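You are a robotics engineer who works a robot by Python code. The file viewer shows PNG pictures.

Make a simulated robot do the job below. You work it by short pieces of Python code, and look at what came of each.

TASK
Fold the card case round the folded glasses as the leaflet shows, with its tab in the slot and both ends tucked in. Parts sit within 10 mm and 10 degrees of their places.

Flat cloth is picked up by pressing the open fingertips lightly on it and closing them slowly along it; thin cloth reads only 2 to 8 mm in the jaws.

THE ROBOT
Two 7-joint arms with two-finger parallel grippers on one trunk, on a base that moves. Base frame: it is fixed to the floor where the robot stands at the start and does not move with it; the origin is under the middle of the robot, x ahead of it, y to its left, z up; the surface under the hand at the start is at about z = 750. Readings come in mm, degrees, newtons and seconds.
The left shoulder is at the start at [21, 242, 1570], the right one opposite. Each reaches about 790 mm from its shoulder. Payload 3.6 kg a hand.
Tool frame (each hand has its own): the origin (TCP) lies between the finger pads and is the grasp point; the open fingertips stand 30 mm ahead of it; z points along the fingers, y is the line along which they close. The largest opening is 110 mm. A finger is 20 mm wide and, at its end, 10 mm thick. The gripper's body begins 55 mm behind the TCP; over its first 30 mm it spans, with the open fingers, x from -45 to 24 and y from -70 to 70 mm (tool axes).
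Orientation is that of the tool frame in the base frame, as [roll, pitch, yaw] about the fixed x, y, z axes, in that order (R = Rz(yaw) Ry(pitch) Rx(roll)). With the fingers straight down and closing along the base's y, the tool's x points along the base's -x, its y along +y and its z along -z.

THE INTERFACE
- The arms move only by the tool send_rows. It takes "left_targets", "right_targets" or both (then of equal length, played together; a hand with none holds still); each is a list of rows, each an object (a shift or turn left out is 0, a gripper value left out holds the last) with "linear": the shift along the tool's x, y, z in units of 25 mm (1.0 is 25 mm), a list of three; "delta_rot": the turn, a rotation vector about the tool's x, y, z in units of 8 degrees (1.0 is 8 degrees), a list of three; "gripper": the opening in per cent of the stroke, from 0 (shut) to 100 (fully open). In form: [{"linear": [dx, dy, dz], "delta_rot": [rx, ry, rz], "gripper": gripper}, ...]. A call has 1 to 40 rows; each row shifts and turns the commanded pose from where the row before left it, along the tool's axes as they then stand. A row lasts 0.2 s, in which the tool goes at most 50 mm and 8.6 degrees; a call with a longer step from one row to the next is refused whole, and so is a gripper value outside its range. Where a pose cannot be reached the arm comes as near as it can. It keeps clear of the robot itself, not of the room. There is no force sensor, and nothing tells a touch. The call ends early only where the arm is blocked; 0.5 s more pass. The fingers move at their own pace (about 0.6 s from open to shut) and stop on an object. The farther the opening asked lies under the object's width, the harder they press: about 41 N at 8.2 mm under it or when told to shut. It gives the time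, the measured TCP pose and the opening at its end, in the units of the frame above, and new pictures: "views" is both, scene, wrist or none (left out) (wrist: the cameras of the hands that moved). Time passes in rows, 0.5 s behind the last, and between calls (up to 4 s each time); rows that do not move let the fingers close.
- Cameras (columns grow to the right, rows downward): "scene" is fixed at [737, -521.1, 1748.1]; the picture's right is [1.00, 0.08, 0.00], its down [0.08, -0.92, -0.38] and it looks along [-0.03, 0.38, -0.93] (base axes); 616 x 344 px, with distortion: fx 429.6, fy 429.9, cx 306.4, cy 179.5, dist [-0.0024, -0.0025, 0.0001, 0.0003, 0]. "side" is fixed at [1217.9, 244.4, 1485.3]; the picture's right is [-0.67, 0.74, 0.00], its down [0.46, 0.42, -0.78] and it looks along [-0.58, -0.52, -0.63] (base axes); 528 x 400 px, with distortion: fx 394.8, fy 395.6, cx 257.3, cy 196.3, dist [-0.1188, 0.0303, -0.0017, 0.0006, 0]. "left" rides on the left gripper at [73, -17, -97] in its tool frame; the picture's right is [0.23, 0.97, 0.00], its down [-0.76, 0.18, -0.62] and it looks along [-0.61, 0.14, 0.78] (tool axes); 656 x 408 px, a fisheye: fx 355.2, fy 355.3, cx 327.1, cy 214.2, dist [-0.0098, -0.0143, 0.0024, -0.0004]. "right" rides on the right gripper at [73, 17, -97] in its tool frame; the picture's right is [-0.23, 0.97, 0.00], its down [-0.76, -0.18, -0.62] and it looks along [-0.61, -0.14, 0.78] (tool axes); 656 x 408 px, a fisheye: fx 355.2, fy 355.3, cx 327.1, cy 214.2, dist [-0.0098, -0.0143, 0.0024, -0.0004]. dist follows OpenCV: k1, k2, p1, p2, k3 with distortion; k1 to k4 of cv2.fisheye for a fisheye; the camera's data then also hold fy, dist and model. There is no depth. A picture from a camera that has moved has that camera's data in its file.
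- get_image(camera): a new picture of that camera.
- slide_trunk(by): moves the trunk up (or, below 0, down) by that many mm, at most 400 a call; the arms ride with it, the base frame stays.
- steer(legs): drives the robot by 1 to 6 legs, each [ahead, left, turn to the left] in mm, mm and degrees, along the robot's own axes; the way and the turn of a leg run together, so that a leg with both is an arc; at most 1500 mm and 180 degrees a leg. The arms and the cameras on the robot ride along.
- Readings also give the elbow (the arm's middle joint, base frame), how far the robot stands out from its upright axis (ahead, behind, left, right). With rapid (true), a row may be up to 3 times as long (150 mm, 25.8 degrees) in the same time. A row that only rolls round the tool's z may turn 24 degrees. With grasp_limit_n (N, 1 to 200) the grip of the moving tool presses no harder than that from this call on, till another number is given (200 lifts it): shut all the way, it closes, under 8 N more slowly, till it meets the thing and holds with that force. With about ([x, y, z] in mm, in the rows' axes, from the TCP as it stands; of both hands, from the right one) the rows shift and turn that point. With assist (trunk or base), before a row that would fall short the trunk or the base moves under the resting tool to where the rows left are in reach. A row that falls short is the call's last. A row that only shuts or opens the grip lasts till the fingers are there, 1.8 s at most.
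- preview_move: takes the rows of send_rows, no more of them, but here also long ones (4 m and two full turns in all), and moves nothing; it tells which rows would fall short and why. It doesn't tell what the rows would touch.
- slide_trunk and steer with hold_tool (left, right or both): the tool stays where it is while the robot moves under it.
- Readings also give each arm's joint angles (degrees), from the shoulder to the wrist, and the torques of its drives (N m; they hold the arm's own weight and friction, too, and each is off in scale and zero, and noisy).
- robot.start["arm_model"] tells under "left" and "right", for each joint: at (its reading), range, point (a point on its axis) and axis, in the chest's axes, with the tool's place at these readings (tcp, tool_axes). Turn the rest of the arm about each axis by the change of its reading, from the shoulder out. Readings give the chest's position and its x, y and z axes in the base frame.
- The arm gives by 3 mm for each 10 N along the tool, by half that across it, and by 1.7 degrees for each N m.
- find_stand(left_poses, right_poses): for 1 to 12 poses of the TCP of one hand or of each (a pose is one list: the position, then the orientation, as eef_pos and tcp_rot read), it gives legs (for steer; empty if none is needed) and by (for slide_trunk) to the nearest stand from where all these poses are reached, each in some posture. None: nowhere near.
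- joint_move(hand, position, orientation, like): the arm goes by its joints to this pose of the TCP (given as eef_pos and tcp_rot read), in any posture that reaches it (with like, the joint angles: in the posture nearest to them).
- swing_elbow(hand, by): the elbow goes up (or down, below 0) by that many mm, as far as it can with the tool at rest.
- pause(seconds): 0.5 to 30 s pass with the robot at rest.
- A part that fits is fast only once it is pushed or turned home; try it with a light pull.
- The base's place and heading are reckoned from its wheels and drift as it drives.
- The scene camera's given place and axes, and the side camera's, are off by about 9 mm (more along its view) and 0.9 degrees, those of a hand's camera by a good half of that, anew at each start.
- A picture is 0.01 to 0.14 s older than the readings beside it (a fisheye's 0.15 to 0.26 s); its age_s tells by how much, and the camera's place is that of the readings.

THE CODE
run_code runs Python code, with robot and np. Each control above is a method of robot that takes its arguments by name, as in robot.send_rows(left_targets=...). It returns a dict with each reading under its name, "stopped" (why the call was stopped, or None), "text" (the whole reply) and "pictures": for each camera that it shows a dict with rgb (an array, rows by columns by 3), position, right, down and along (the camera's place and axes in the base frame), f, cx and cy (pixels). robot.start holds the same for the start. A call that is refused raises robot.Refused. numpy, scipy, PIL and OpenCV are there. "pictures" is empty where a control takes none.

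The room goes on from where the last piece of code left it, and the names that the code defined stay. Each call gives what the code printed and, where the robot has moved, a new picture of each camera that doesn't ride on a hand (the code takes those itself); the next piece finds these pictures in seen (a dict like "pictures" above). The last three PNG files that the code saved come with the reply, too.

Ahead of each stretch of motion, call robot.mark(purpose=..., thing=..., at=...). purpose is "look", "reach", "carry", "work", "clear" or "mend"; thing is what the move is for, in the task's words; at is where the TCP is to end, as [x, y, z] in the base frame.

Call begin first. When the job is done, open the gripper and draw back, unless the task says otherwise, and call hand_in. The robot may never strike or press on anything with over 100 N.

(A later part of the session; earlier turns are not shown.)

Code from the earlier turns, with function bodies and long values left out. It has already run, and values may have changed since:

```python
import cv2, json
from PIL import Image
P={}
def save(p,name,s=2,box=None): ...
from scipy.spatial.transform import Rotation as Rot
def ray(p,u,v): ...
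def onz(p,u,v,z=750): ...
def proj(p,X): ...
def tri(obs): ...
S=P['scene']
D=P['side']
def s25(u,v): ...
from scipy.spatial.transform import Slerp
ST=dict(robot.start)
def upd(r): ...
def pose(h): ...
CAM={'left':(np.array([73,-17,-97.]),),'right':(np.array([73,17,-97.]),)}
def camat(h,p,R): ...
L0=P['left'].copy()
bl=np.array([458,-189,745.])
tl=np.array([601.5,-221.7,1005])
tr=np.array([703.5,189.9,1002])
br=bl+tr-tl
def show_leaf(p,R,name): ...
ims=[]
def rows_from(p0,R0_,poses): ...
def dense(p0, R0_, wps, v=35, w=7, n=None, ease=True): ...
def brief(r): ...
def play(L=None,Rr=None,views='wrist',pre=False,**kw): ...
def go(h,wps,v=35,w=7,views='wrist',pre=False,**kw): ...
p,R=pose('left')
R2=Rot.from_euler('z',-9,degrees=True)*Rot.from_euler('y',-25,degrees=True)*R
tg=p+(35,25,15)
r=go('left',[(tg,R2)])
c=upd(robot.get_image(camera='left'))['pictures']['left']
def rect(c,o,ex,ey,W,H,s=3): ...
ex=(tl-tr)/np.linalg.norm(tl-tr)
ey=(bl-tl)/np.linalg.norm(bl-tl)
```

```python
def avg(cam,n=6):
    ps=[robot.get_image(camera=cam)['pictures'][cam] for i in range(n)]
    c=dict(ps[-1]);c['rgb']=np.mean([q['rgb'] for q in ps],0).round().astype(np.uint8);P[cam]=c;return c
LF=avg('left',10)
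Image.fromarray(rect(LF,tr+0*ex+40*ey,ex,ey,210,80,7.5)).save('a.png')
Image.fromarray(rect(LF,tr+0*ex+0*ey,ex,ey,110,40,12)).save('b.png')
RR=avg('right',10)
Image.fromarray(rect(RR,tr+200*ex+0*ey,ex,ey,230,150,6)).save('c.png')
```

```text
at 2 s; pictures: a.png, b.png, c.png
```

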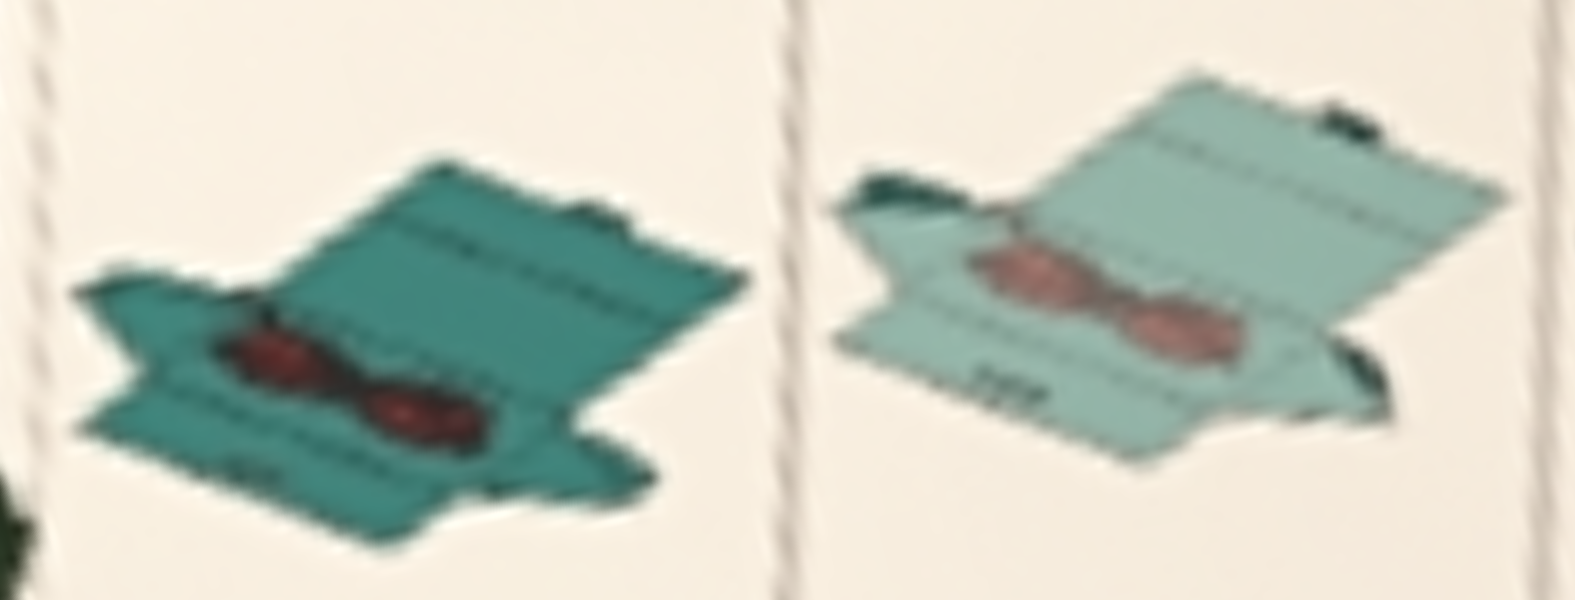

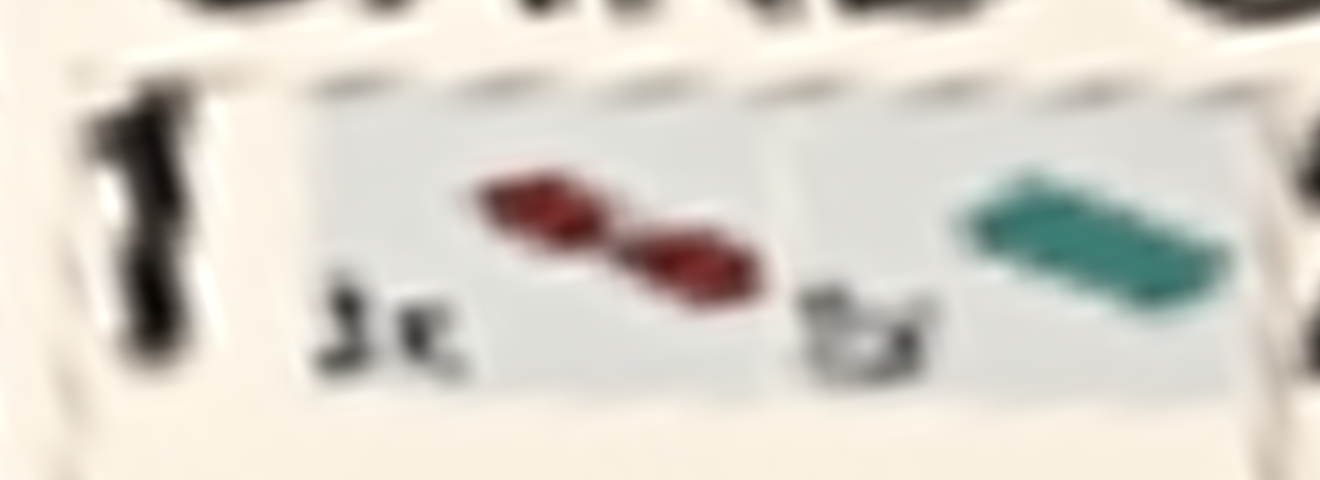

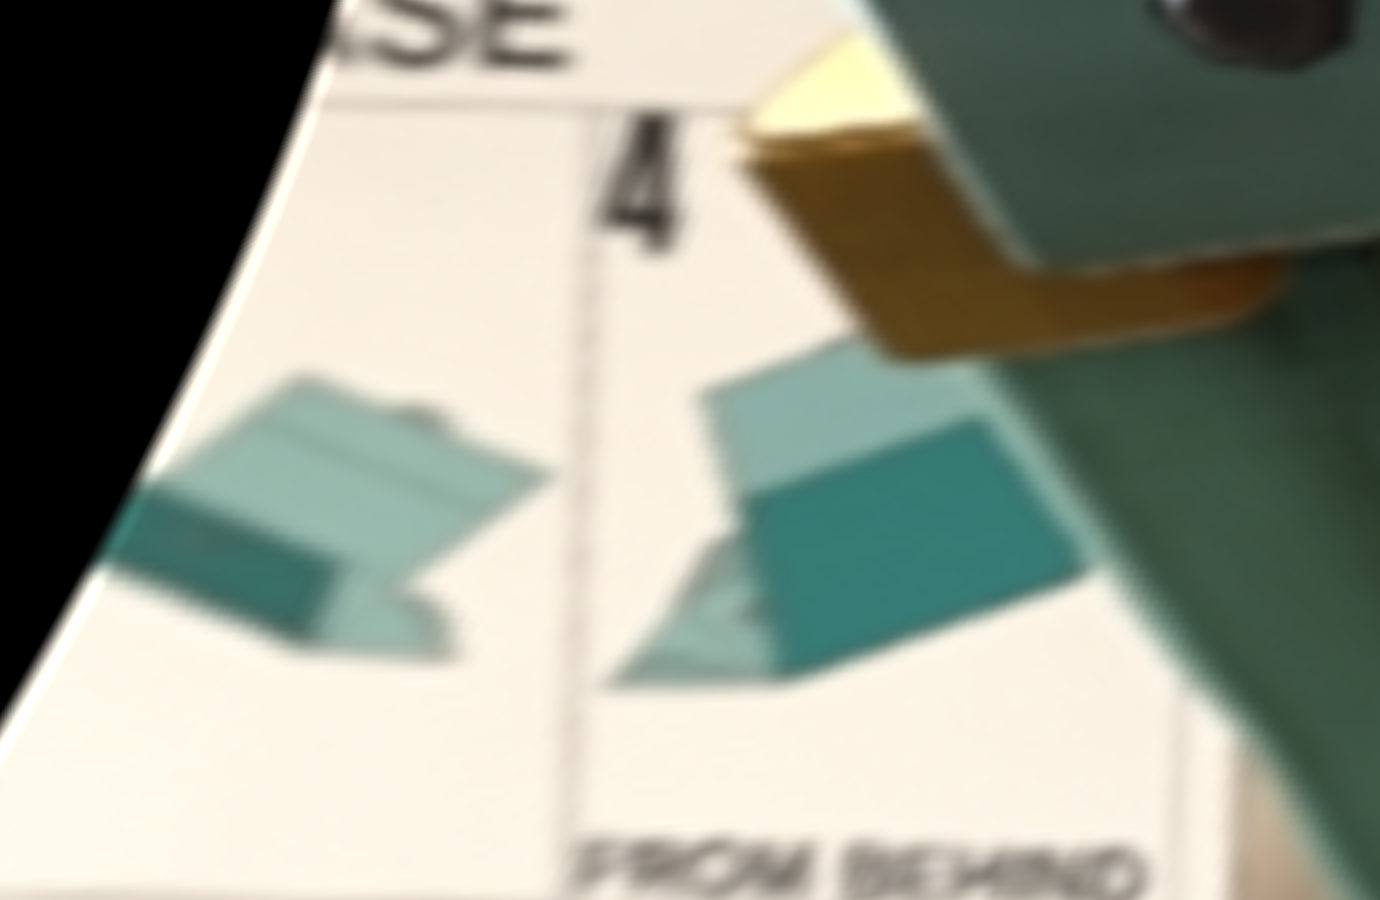

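```python
S=avg('scene',10);D=avg('side',10);S0=S;D0=D
def top(c,x0,y0,W,H,z,s=6,ang=0):
    # image right = +x(ang), down = -y(ang); centred on x0,y0
    a=np.radians(ang);e1=np.array([np.cos(a),np.sin(a),0]);e2=np.array([np.sin(a),-np.cos(a),0])
    return rect(c,np.array([x0,y0,z])-e1*W/2-e2*H/2,e1,e2,W,H,s)
ims=[top(c,457,-420,200,120,748,4) for c in(S,D,RR,LF)]
Image.fromarray(np.vstack([np.hstack(ims[:2]),np.hstack(ims[2:])])).save('a.png')
ims=[top(c,850,-310,320,320,742,2.5,-12.3) for c in(S,D)]
Image.fromarray(np.hstack(ims)).save('b.png')
def l2(u,v): return (655-(u+.5)/2+.5,407-(v+.5)/2+.5)
print('stand base',onz(S,428,2,20),onz(LF,*l2(90,515),25),onz(LF,*l2(162,505),25),onz(LF,*l2(20,535),25),onz(L0,548,268,25))
for uv in[(143,256),(135,180),(130,103)]: print(ray(LF,*l2(*uv)))
print('desk',onz(D,64,239,760),onz(D,274,155,760),onz(D,0,78,760))
print('table',onz(D,106,229,742),onz(D,204,399,742),onz(LF,*l2(168,575),742))
ims=[top(c,900,200,3000,3000,0,.26,0) for c in(S,D,LF)]
Image.fromarray(np.hstack(ims)).save('c.png')
```

```text
stand base [1231.6 1232.6   20. ] [1264.7 1529.    25. ] [1381.1 1324.7   25. ] [1102.3 1709.9   25. ] [1191.2 1502.    25. ]
(array([ 210.5,   43.8, 1142.3]), array([ 0.7,  0.7, -0.2]))
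(array([ 210.5,   43.8, 1142.3]), array([ 0.7,  0.7, -0.2]))
(array([ 210.5,   43.8, 1142.3]), array([ 0.7,  0.7, -0. ]))
desk [1029.  -620.9  760. ] [ 346.8 -470.3  760. ] [  723.7 -1992.6   760. ]
table [ 922.1 -591.   742. ] [1048.8  -44.2  742. ] [546.1 435.6 742. ]
at 2 s; pictures: a.png, b.png
```

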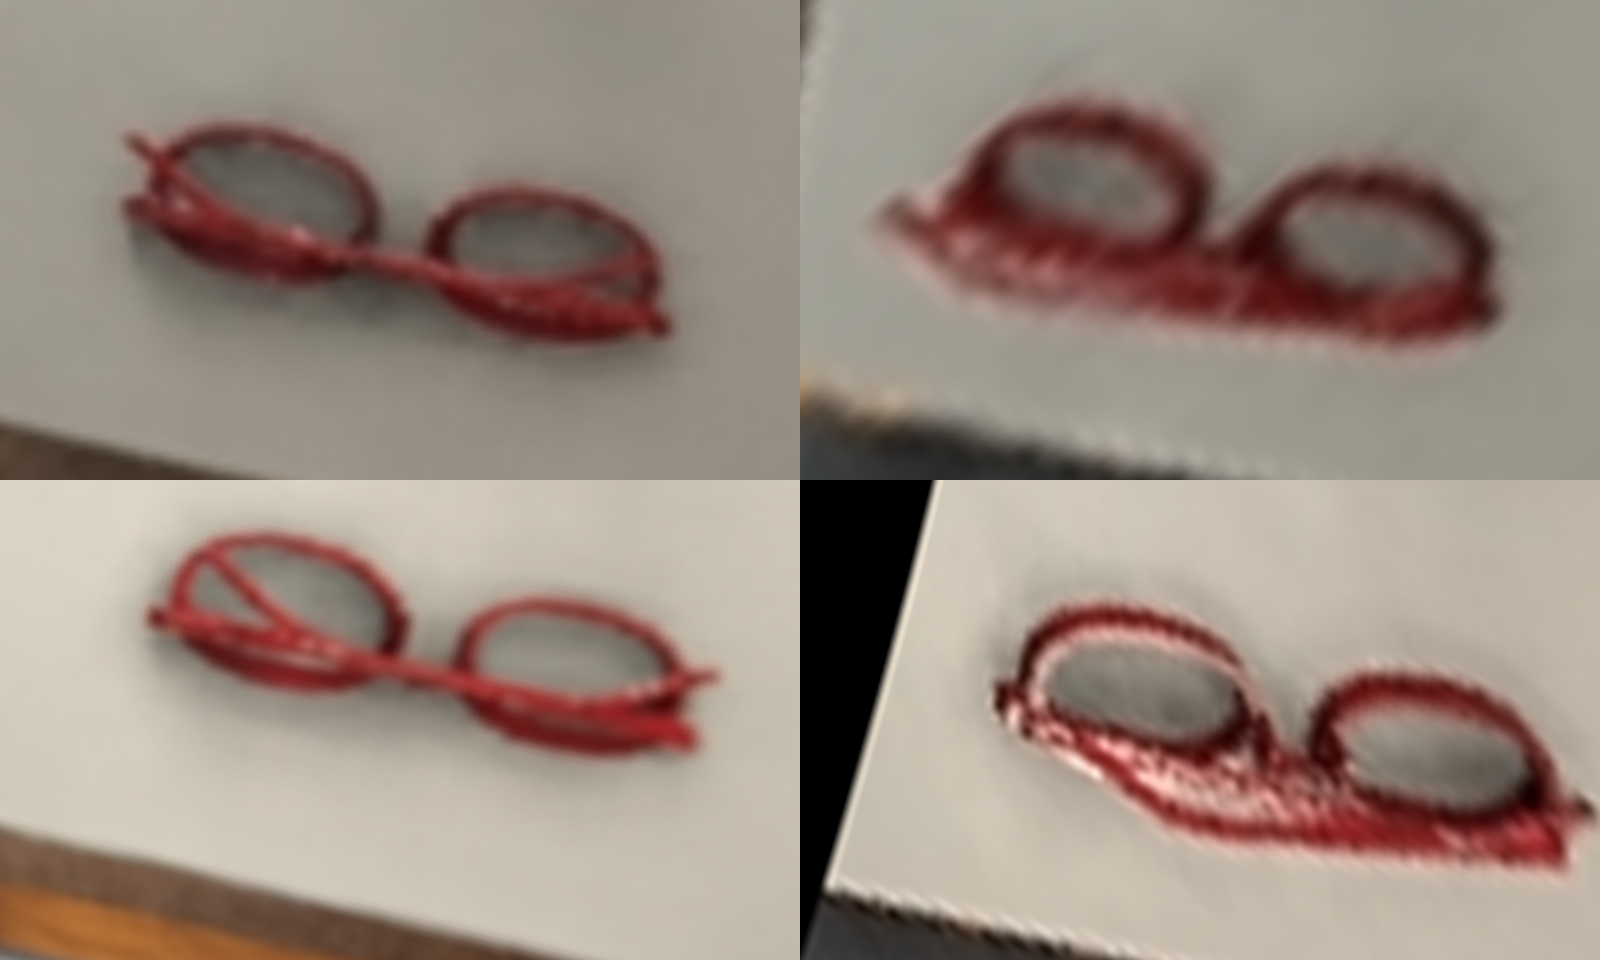

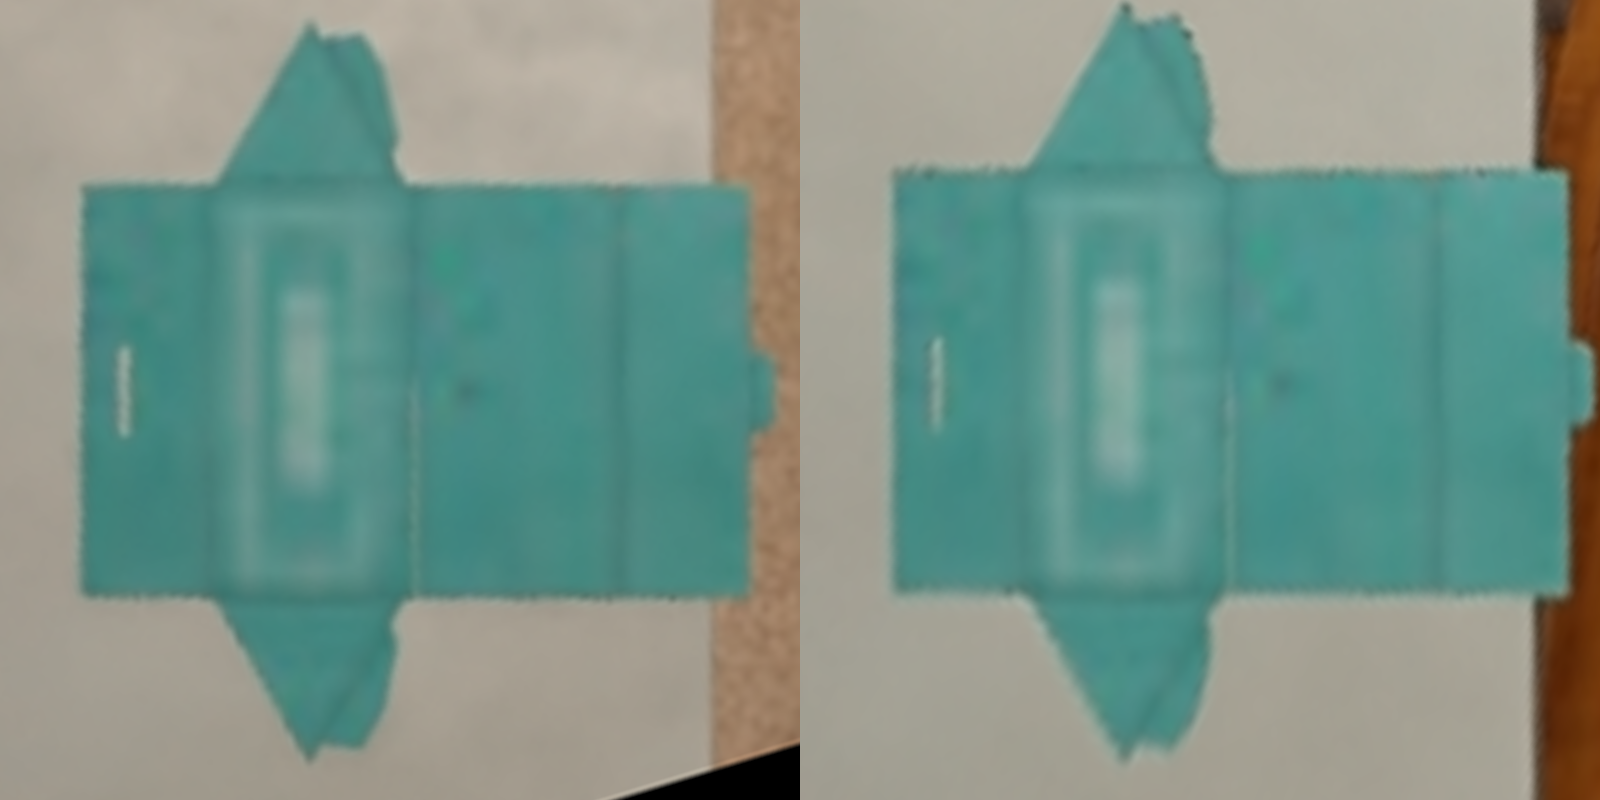

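```python
def frame(z,y=None,x=None):
    z=np.array(z,float);z/=np.linalg.norm(z)
    if y is not None:
        y=np.array(y,float);y-=z*(y@z);y/=np.linalg.norm(y);x=np.cross(y,z)
    else:
        x=np.array(x,float);x-=z*(x@z);x/=np.linalg.norm(x);y=np.cross(z,x)
    return Rot.from_matrix(np.c_[x,y,z])
def E(r,p,y): return Rot.from_euler('xyz',[r,p,y],degrees=True)
robot.mark(purpose='reach',thing='glasses',at=[455,-412,860])
r=upd(robot.slide_trunk(by=-190,hold_tool='left'));brief(r);print(r['chest position'],r['chest axes'],r['stands out'])
nrm=np.cross(ey,ex);nrm/=np.linalg.norm(nrm);print(nrm*100)
tgt=tr+98*ex+85*ey
RL=E(180,38,160)
dv=np.array([-0.35,0.12,0.93]);dv/=np.linalg.norm(dv)
campos=tgt-215*RL.apply(dv);pl=campos-RL.apply(CAM['left']['pos'])
print(pl,[float((pl+RL.apply(q)-tgt)@nrm) for q in[(0,65,30),(0,-65,30),(-45,70,-55),(-45,-70,-55)]])
dl=dense(*pose('left'),[(pl,RL)],v=35)
dr=dense(*pose('right'),[((452,-410,850),E(180,0,166.5),80)],v=20,n=len(dl))
play(dl,dr,pre=True)
Image.fromarray(show_leaf(pl,RL,'')).save('a.png')
```

```text
t 4.4 stopped None
 left [318.7, 41.4, 1083.8] [-179.9, 24.9, 171.1] g109.8 q[2.5, 0.4, -41.9, 125.3, 36.1, -132.0, 76.0]
 right [374.6, -431.0, 942.3] [-180.0, -0.1, -180.0] g110.0 q[17.6, 52.6, -36.2, 82.8, 80.2, -86.8, 40.8]
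[7.3, -0.1, 1421.3] [[0.9998, 0.0, -0.0186], [0.0, 1.0, 0.0003], [0.0186, -0.0003, 0.9998]] [433.0, 270.0, 307.0, 553.0]
[-84.4  21.3  49.3]
[ 575.   118.1 1008.4] [62.86881014137404, 74.40501928175435, 123.66604629035578, 136.08965613384225]
every row is in reach
at 4 s; pictures: scene, side, a.png
```

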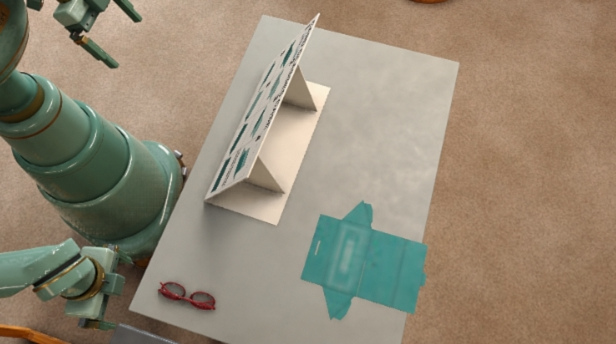

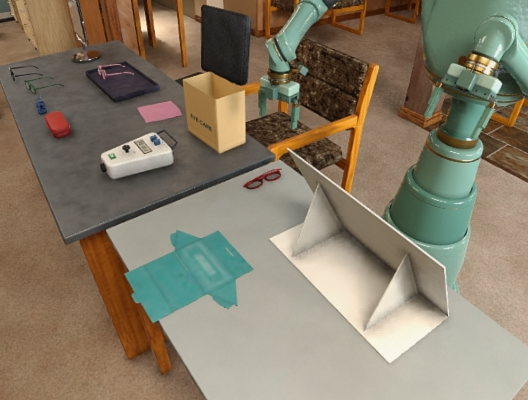

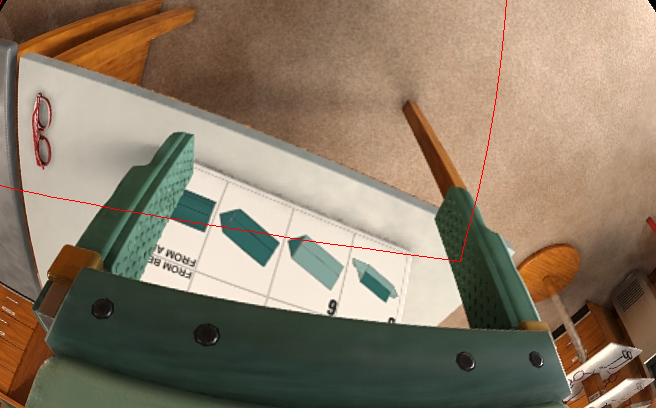

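```python
R1=avg('right',5)
r=play(dl,dr)
R2c=avg('right',5);L2=avg('left',6)
Image.fromarray(rect(L2,tr-10*ex+30*ey,ex,ey,220,110,7)).save('a.png')
ims=[top(c,457,-412,200,120,750,4) for c in(RR,R1,R2c,S)]
Image.fromarray(np.vstack([np.hstack(ims[:2]),np.hstack(ims[2:])])).save('b.png')
save(R2c,'c.png')
```

```text
t 6.9 stopped None
 left [575.4, 118.6, 1005.7] [-180.0, 38.0, 159.8] g109.8 q[34.1, 14.2, -40.8, 72.7, 38.8, -63.5, 32.1]
 right [451.3, -408.0, 850.3] [-179.8, 0.2, 166.7] g80.0 q[37.0, 26.3, -39.2, 31.7, 67.6, -70.5, 27.6]
at 7 s; pictures: scene, side, a.png, b.png, c.png
```

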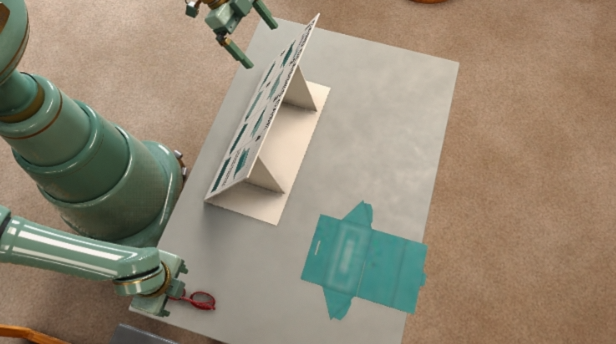

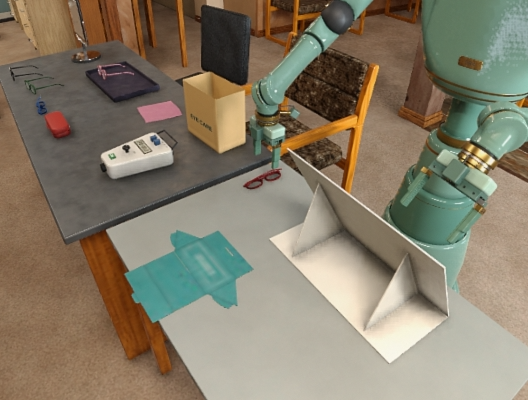

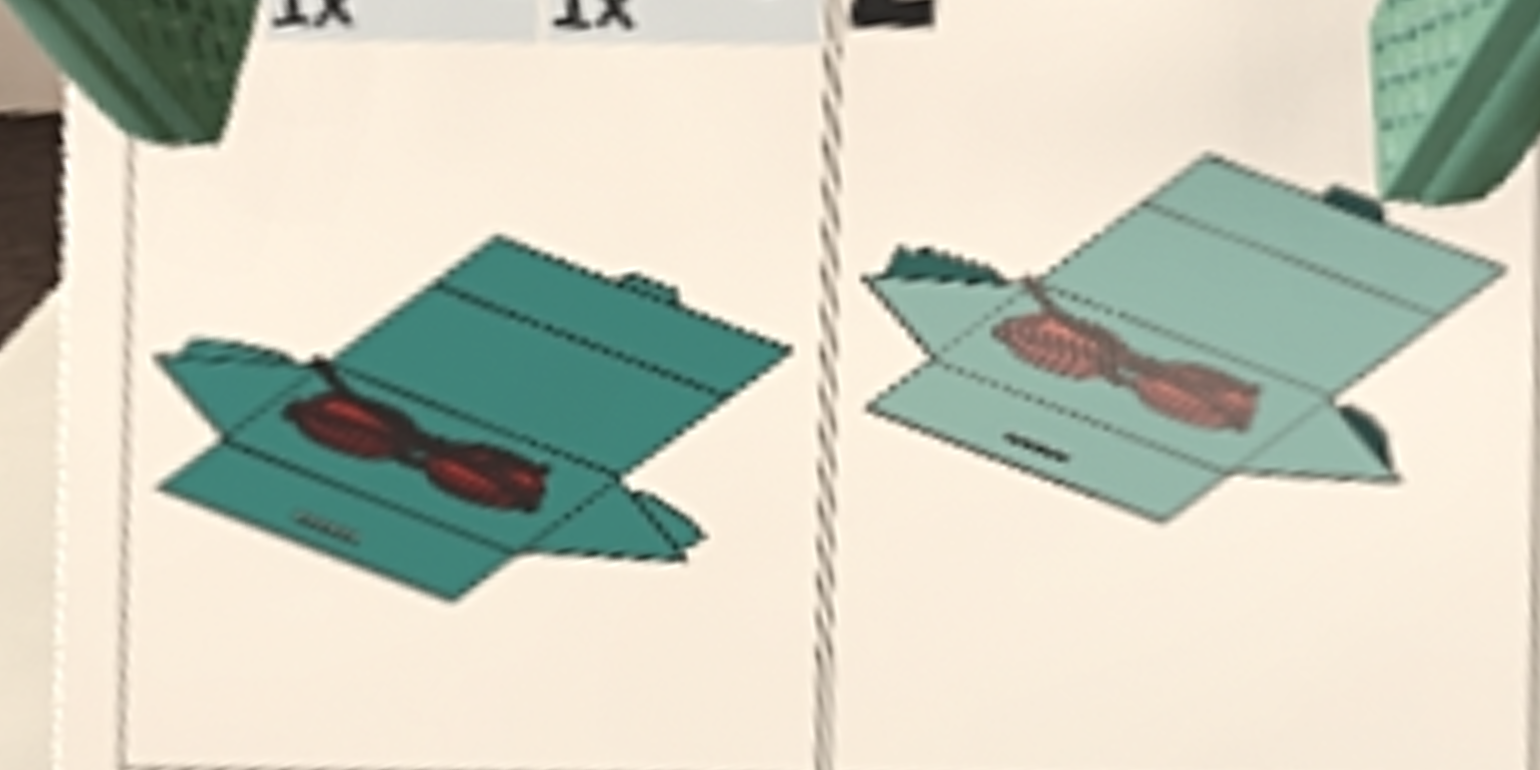

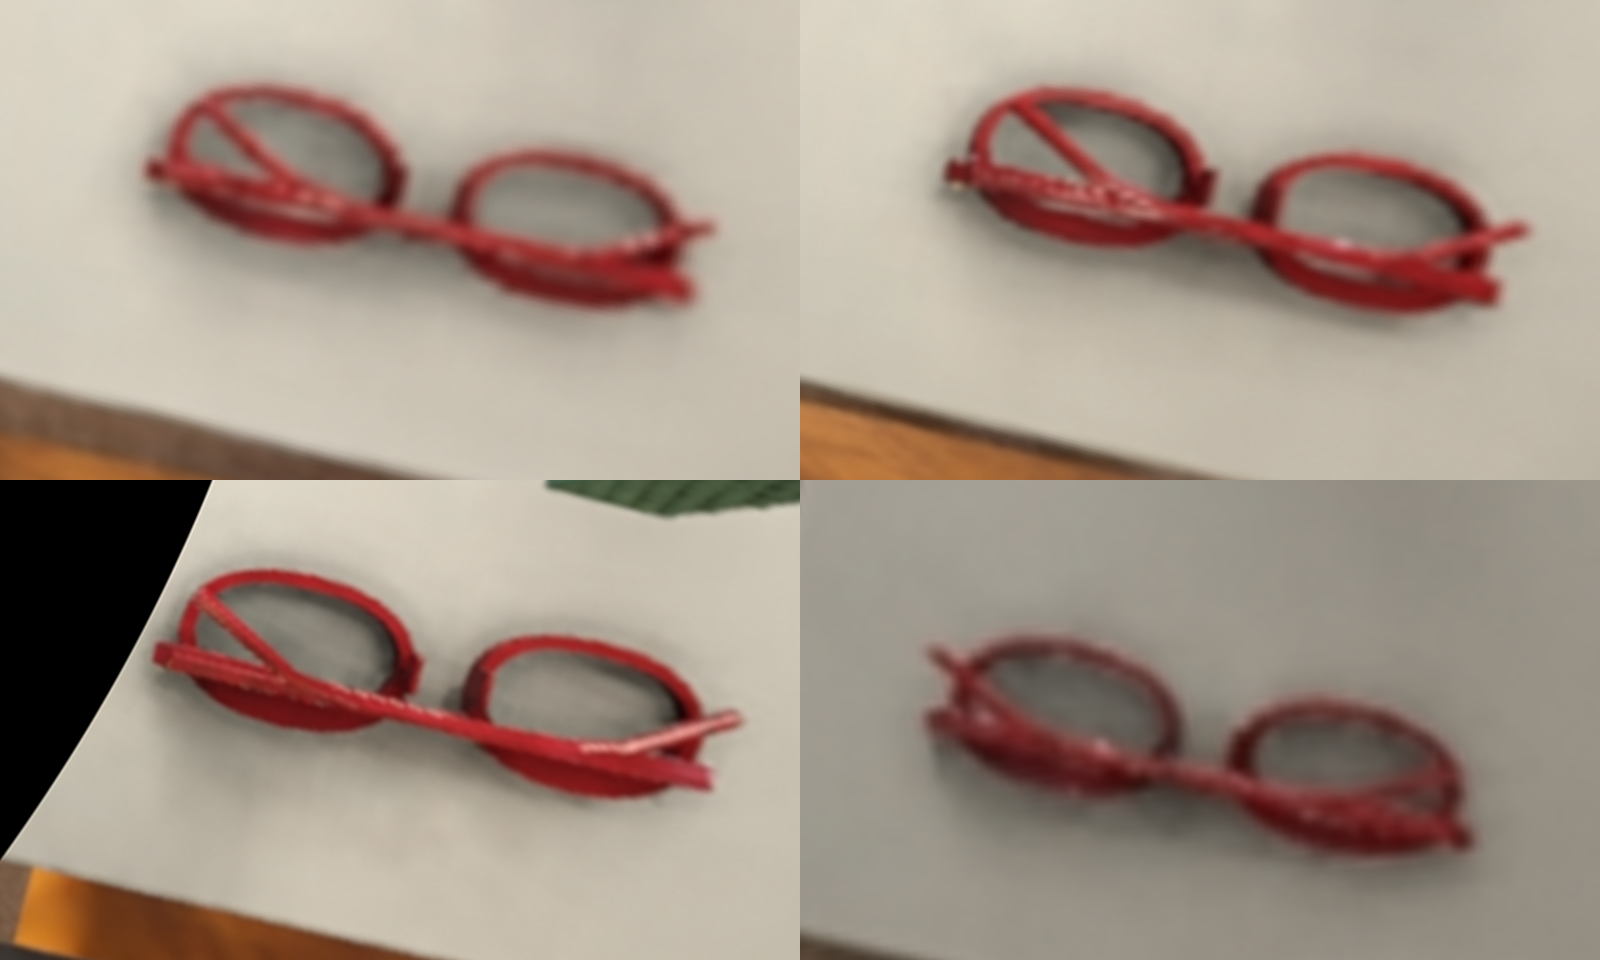

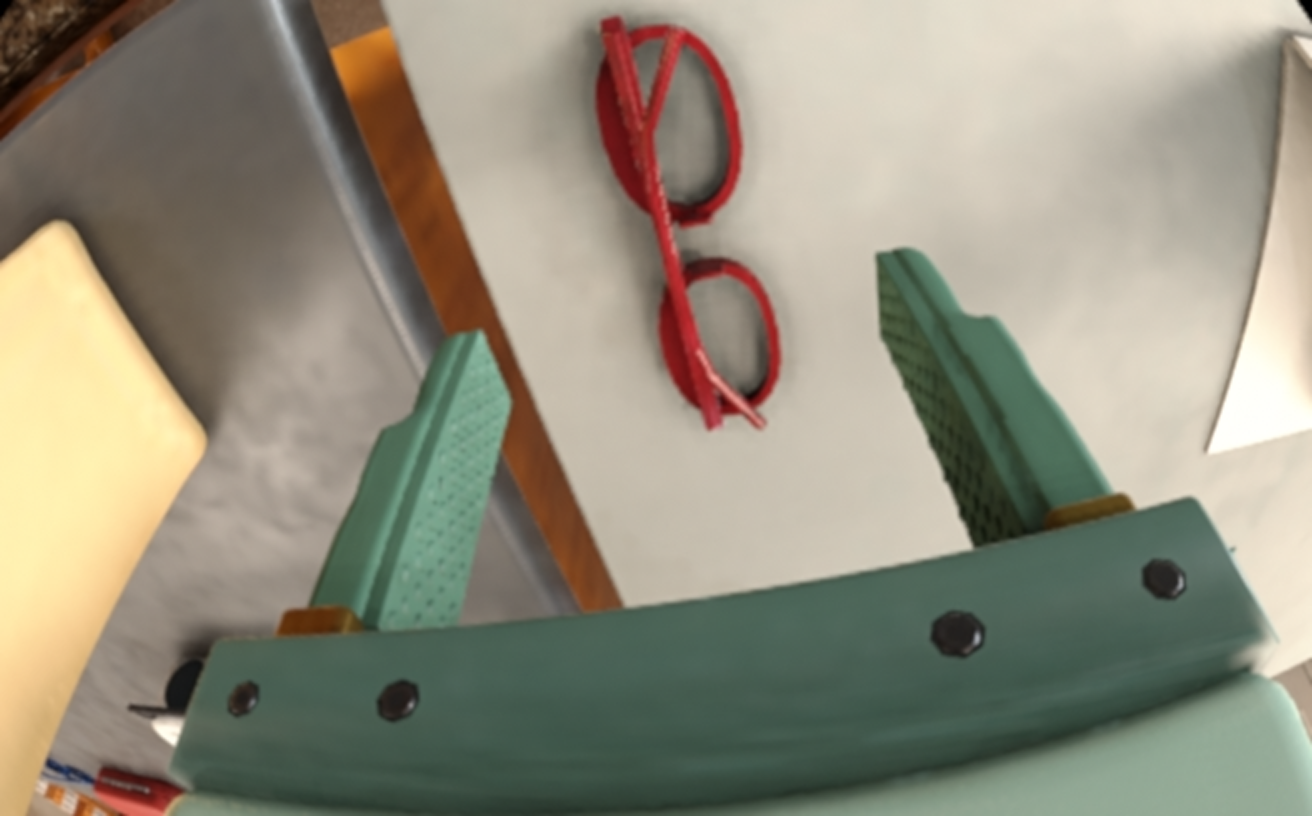

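```python
def toolcam(h):
    c=dict(P[h]);c['position']=CAM[h]['pos'].copy()
    for k in('right','down','along'):c[k]=CAM[h][k].copy()
    return c
def drawfingers(h,c,w,s=4,tc=None):
    tc=tc or toolcam(h);im=cv2.resize(c['rgb'],None,fx=s,fy=s,interpolation=cv2.INTER_CUBIC)
    for sg in(1,-1):
        pts=np.array([(10,sg*w/2,-30),(10,sg*w/2,30),(-10,sg*w/2,30),(-10,sg*w/2,-30),(-10,sg*w/2,30),(10,sg*w/2,30),(10,sg*(w/2+10),30),(10,sg*(w/2+10),0)])
        q=(proj(tc,pts)+.5)*s-.5
        cv2.polylines(im,[q.round().astype(np.int32)],False,(255,0,255),1)
    return im
Image.fromarray(drawfingers('right',R2c,80)[400:1350,600:2300]).save('a.png')
Image.fromarray(drawfingers('left',L2,109.8)[450:1400,400:2200]).save('b.png')
def tp(c,u,v,x0=457,y0=-412,W=200,H=120,z=750,s=4):
    return (c,*proj(c,[x0-W/2+u/s,y0+H/2-v/s,z])[0])
print('near hinge',tri([tp(RR,155,172),tp(R1,155,175),tp(R2c,162,175)]))
print('far hinge',tri([tp(RR,690,290),tp(R1,695,293),tp(R2c,710,298)]))
print('near tip',tri([tp(RR,208,105),tp(R1,215,103),tp(R2c,202,116)]))
print('far tip',tri([tp(RR,712,227),tp(R1,728,230),tp(R2c,741,238)]))
```

```text
near hinge (array([ 397.2, -395.5,  745.9]), [0.9, 0.1, 0.9])
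far hinge (array([ 525.7, -424.4,  758.6]), [0.6, 1.4, 1.9])
near tip (array([ 405.4, -379.9,  765.1]), [0.4, 0.4, 0.8])
far tip (array([ 527. , -409. ,  766.3]), [0.6, 1.3, 1.8])
at 7 s; pictures: a.png, b.png
```

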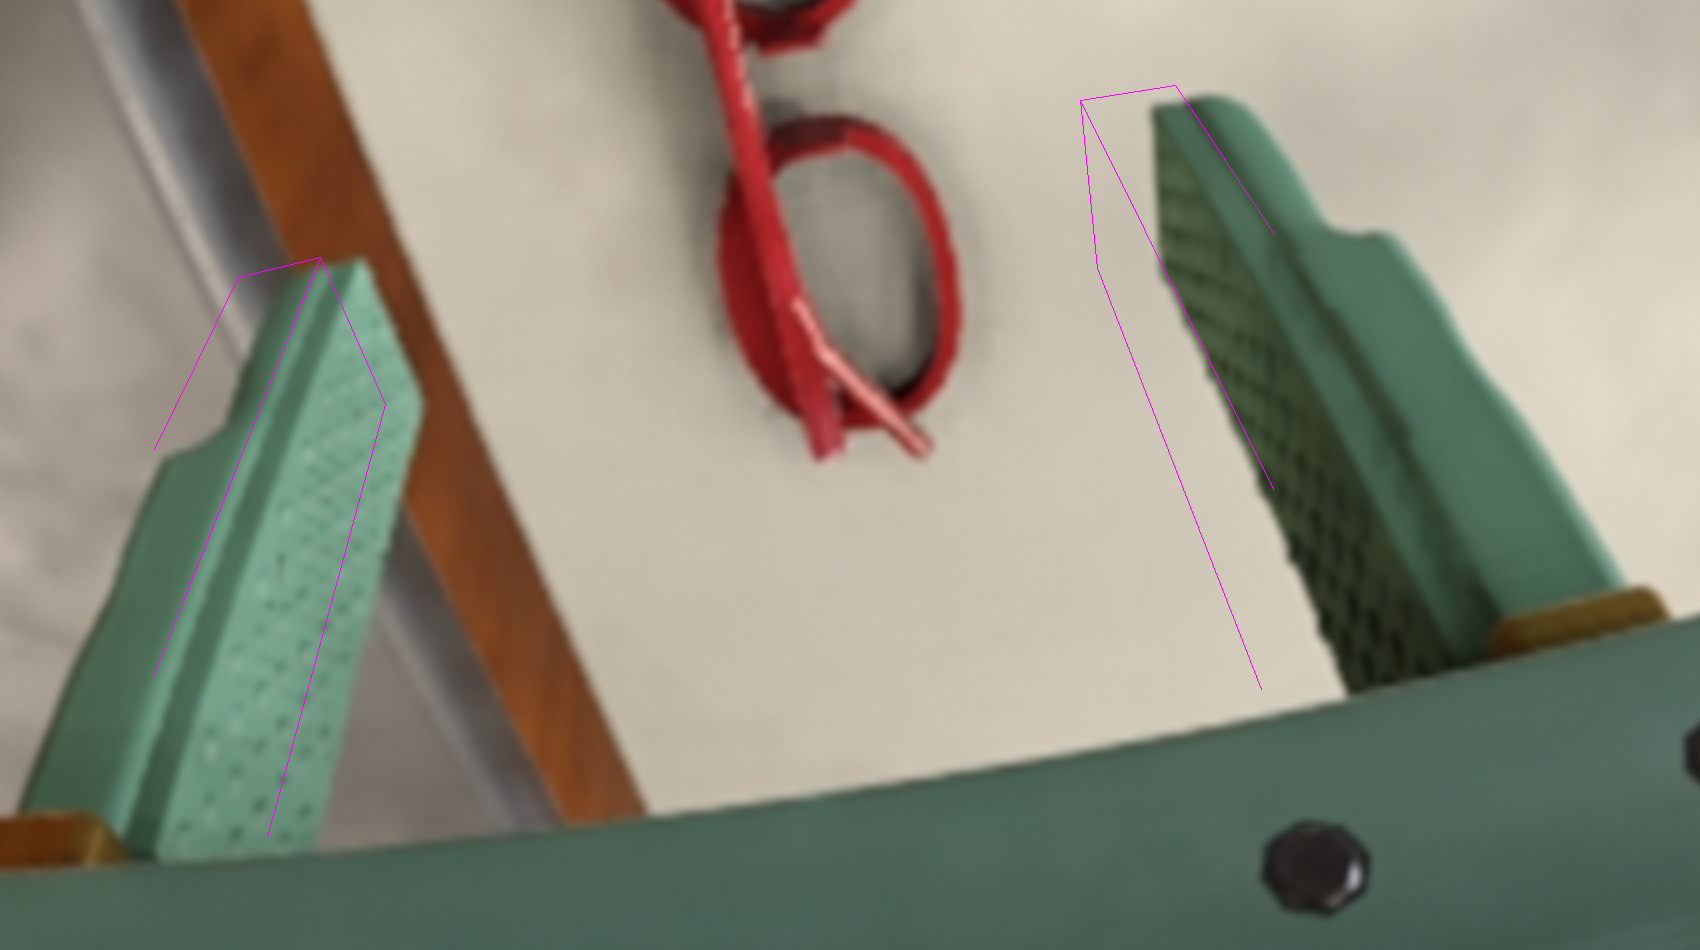

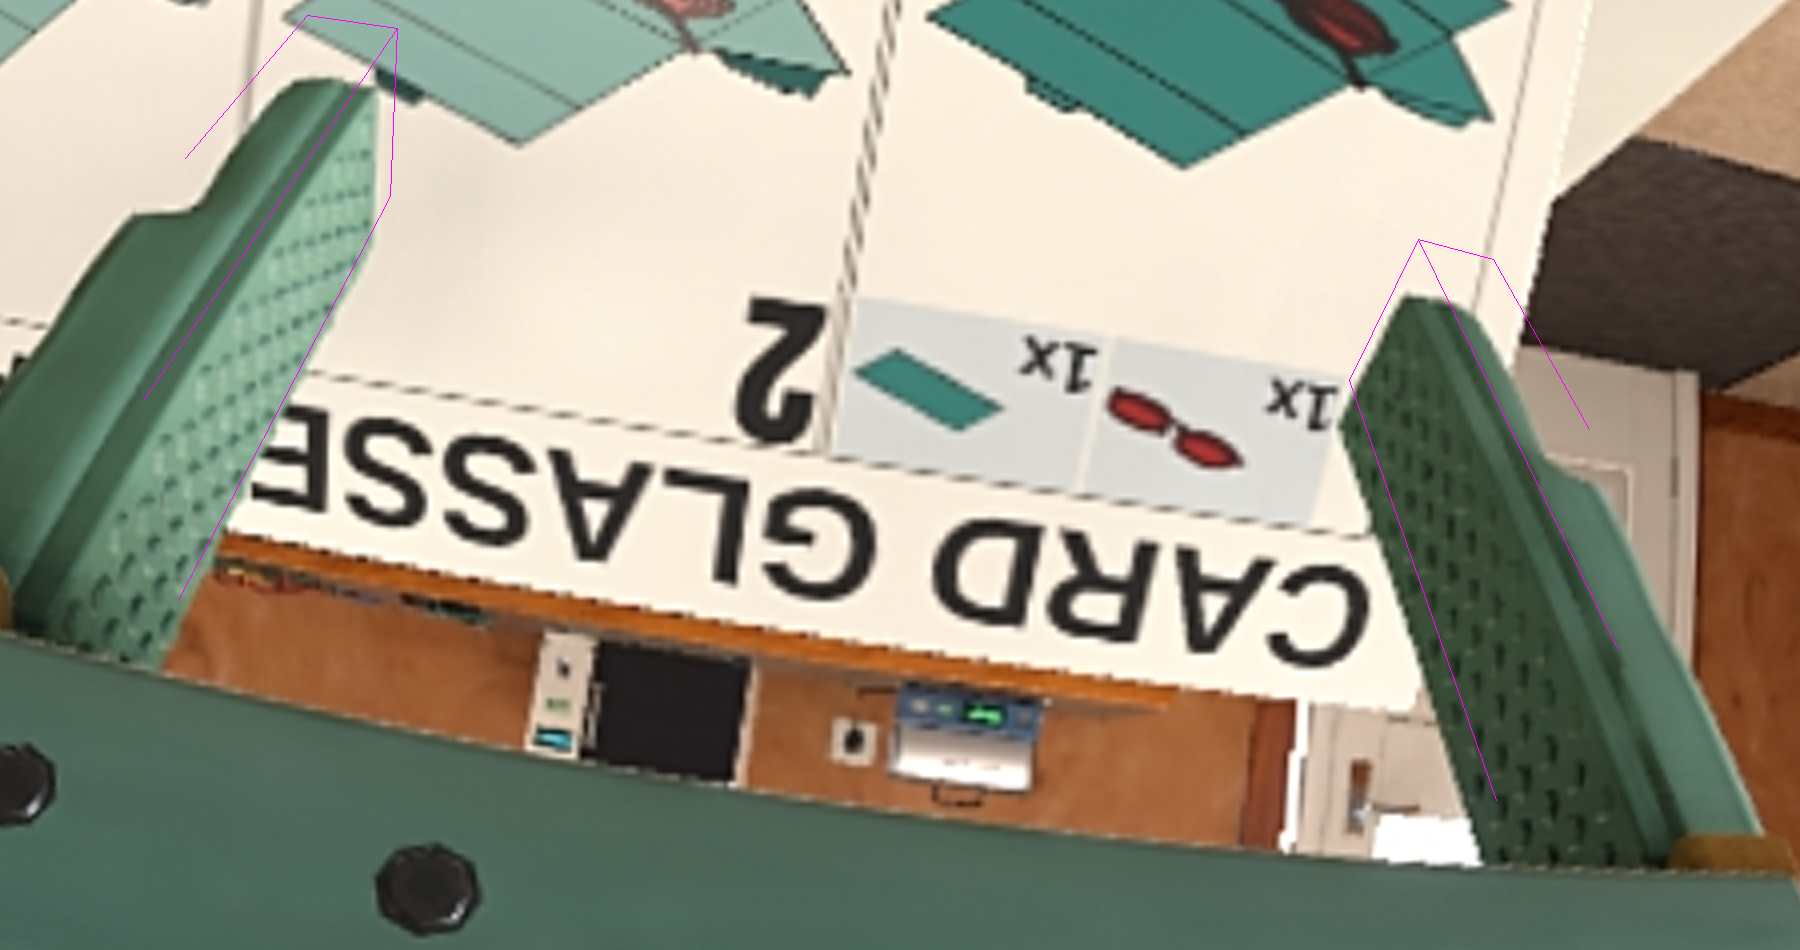

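```python
from scipy.optimize import least_squares
NOM={h:{k:v.copy() for k,v in CAM[h].items()} for h in CAM}
for h,sg in(('left',1),('right',-1)):
    al=np.array([-0.608,0.1415*sg,0.781]);al/=np.linalg.norm(al)
    rt=np.array([0.227*sg,0.974,0]);rt-=al*(rt@al);rt/=np.linalg.norm(rt)
    NOM[h].update(right=rt,along=al,down=np.cross(al,rt))
def un(u,v,s,ox=0,oy=0): return ((u+ox+.5)/s-.5,(v+oy+.5)/s-.5)
FO={'right':[((10,-40,30),un(362,258,4,600,400)),((-10,-40,30),un(425,403,4,600,400)),((10,40,30),un(1152,105,4,600,400)),((-10,40,30),un(1160,268,4,600,400)),
 ((10,-55,30),un(415,345,2)),((-10,-55,30),un(451,412,2)),((10,55,30),un(947,243,2)),((-10,55,30),un(947,316,2))],
 'left':[((10,-55,30),un(378,88,4,400,450)),((-10,-55,30),un(373,245,4,400,450)),((10,55,30),un(1406,295,4,400,450)),((-10,55,30),un(1340,425,4,400,450))]}
SC={'right':[un(*q,2) for q in[(243,698),(397,700),(958,633),(1164,578)]],'left':[un(*q,2) for q in[(204,618),(413,668),(931,722),(1073,718)]]}
def tcam(h,x):
    c=dict(P[h]);Q=Rot.from_rotvec(x[3:6],degrees=True);c['position']=NOM[h]['pos']+x[:3]
    for k in('right','down','along'):c[k]=Q.apply(NOM[h][k])
    return c
def resf(x):
    out=[];sx,sz,y1,y2=x[12:16]
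    for i,h in enumerate(('left','right')):
        c=tcam(h,x[6*i:6*i+6])
        for X,uv in FO[h]: out+=list((proj(c,X)[0]-uv)/0.7)
        for y,uv in zip((-y2,-y1,y1,y2),SC[h]): out+=list((proj(c,(sx,y,sz))[0]-uv)/0.7)
        out+=list(x[6*i:6*i+3]/3.5)+list(x[6*i+3:6*i+6]/0.35)
    return np.array(out)
so=least_squares(resf,np.r_[np.zeros(12),24,-60,30,55])
print(np.round(so.x,2).tolist());print(so.fun)
def setcal(x):
    for i,h in enumerate(('left','right')):
        c=tcam(h,x[6*i:6*i+6]);CAM[h]=dict(pos=c['position'],right=c['right'],down=c['down'],along=c['along'])
setcal(so.x);XCAL=so.x.copy()
def fix(h,c):
    # re-express a hand picture with the calibrated mount
    if 'tp' not in c:
        M=np.c_[c['right'],c['down'],c['along']];N=np.c_[NOM[h]['right'],NOM[h]['down'],NOM[h]['along']]
        R=Rot.from_matrix(M@N.T);c['tp']=(c['position']-R.apply(NOM[h]['pos']),R);c['hand']=h
    p,R=c['tp'];c['position']=p+R.apply(CAM[h]['pos'])
    for k in('right','down','along'):c[k]=R.apply(CAM[h][k])
    return c
obs={'near hinge':[tp(RR,155,172),tp(R1,155,175),tp(R2c,162,175)],'far hinge':[tp(RR,690,290),tp(R1,695,293),tp(R2c,710,298)],'near tip':[tp(RR,208,105),tp(R1,215,103),tp(R2c,202,116)],'far tip':[tp(RR,712,227),tp(R1,728,230),tp(R2c,741,238)]}
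for c in(RR,R1,R2c):fix('right',c)
for c in(L0,LF,L2):fix('left',c)
print(R2c['tp'][0],R2c['tp'][1].as_euler('xyz',degrees=True))
for k,o in obs.items():print(k,tri(o))
ims=[top(c,457,-412,200,120,750,4) for c in(RR,LF,R2c,L0)]
Image.fromarray(np.vstack([np.hstack(ims[:2]),np.hstack(ims[2:])])).save('b.png')
```

```text
[4.59, 0.68, 3.84, -0.02, 0.03, 0.05, 0.43, -5.62, 4.84, 0.27, -0.7, -0.1, 22.87, -62.05, 25.03, 45.59]
[-0.2 -1.3  0.1  1.6  0.8 -1.7 -0.7  1.4  0.2 -0.7 -0.1  0.6  0.3 -0.  -0.5 -0.   1.3  0.2  1.1 -0.   0.1  0.1 -0.2 -1.3  0.4  0.9 -1.1 -2.1  0.1  0.7  1.2
 -1.9  0.7  2.  -0.9 -3.2 -0.4  5.4 -0.1  0.4  0.   0.  -0.1 -0.2  0.2 -0.1  0.1 -1.6  1.4  0.8 -2.  -0.3]
[ 451.6 -408.9  850. ] [-179.7    0.1  166.7]
near hinge (array([ 398.5, -402.5,  749.1]), [1.5, 0.7, 0.9])
far hinge (array([ 533.1, -432. ,  749.7]), [0.5, 0.5, 0.4])
near tip (array([ 406.1, -387.2,  768.4]), [2.0, 0.9, 1.1])
far tip (array([ 535.3, -416.2,  756.3]), [0.1, 0.1, 0.1])
at 7 s; pictures: b.png
```

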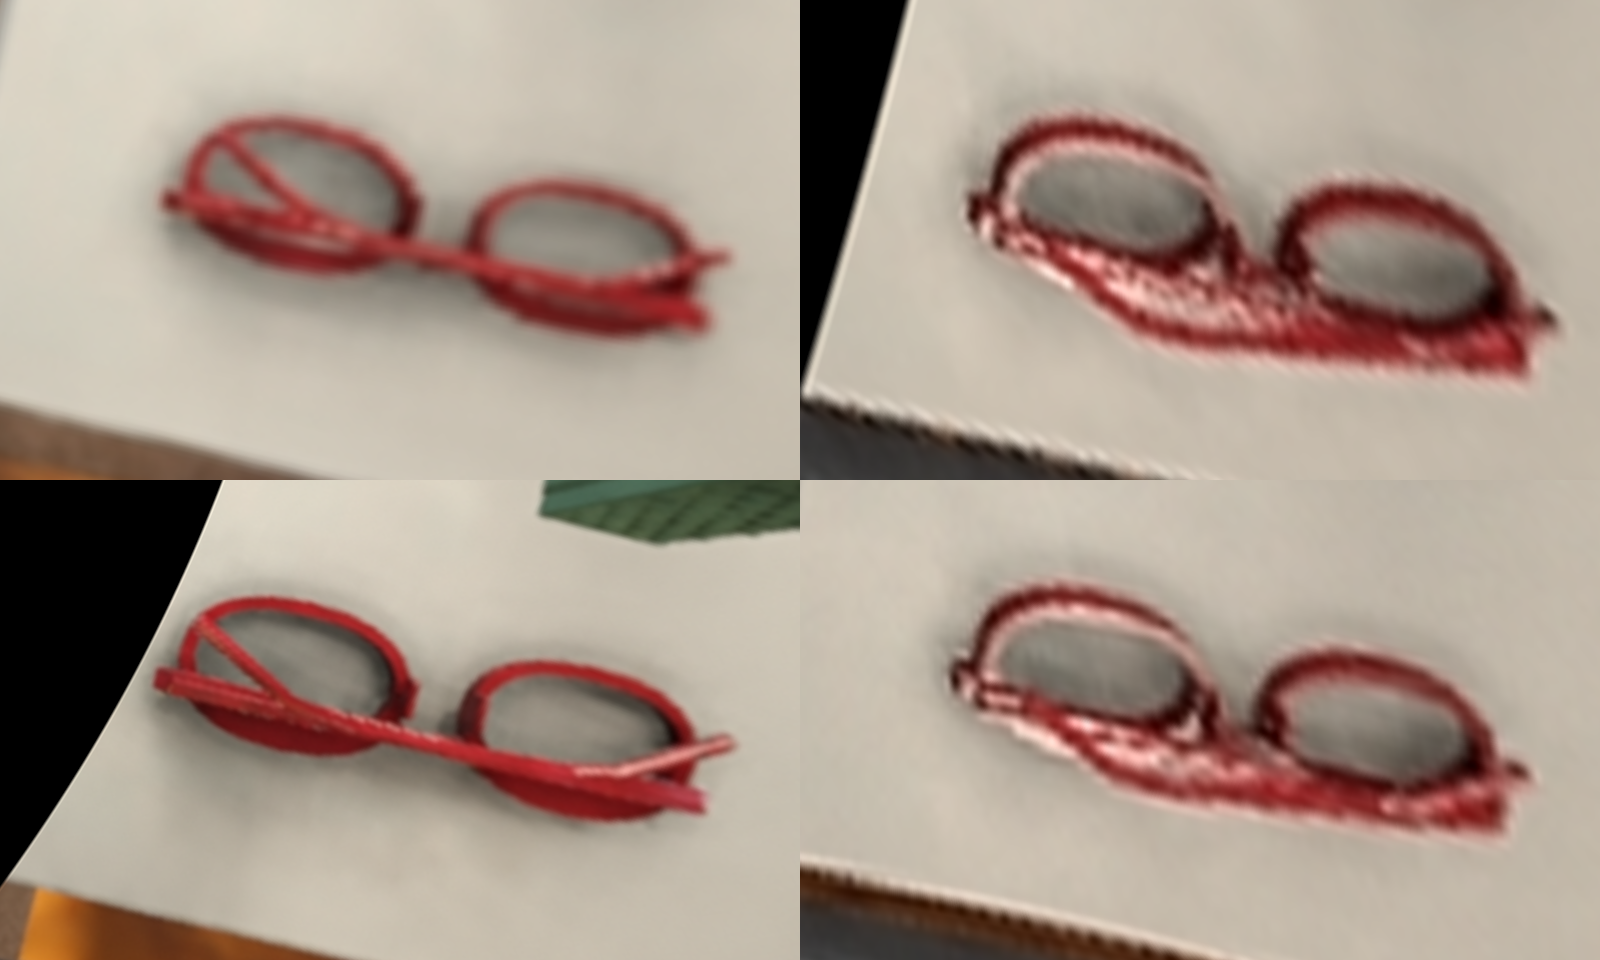

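```python
def hand(h,n=5): return fix(h,avg(h,n))
RG=E(180,0,167.2)
robot.mark(purpose='reach',thing='glasses',at=[464,-412,781])
dl=dense(*pose('left'),[((470,150,1080),E(180,25,170)),((370,190,1130),E(180,10,180))],v=35)
dr=dense(*pose('right'),[((464,-412,832),RG,64)],v=20,n=len(dl))
r=play(dl,dr,views='none')
print(r['chest position'])
z0=pose('right')[0][2]
r=upd(robot.slide_trunk(by=-45));brief(r);print(r['chest position'],r['chest axes'])
R3=hand('right');save(R3,'c.png')
Image.fromarray(np.hstack([top(c,457,-412,200,120,750,4) for c in(R2c,R3)])).save('b.png')
```

```text
t 8.4 stopped None
 left [461.2, 155.6, 1086.4] [-180.0, 24.2, 171.0] g109.8 q[24.2, 19.3, -32.0, 108.7, 58.1, -116.8, 67.0]
 right [455.6, -409.2, 842.6] [-179.7, 0.1, 166.7] g64.0 q[43.9, 19.7, -36.4, 12.3, 65.0, -63.0, 15.3]
[6.3, 0.4, 1422.4]
t 9.5 stopped None
 left [461.1, 153.8, 1041.8] [-179.9, 23.9, 171.1] g109.8 q[23.4, 17.0, -29.8, 109.1, 57.0, -118.8, 65.8]
 right [455.5, -410.9, 797.5] [-179.8, 0.0, 166.7] g64.0 q[38.2, 19.4, -14.8, 23.0, 47.7, -70.5, 18.6]
[11.0, -0.9, 1377.7] [[0.9995, 0.0, -0.0315], [0.0, 1.0, -0.0001], [0.0315, 0.0001, 0.9995]]
at 10 s; pictures: scene, side, c.png, b.png
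```

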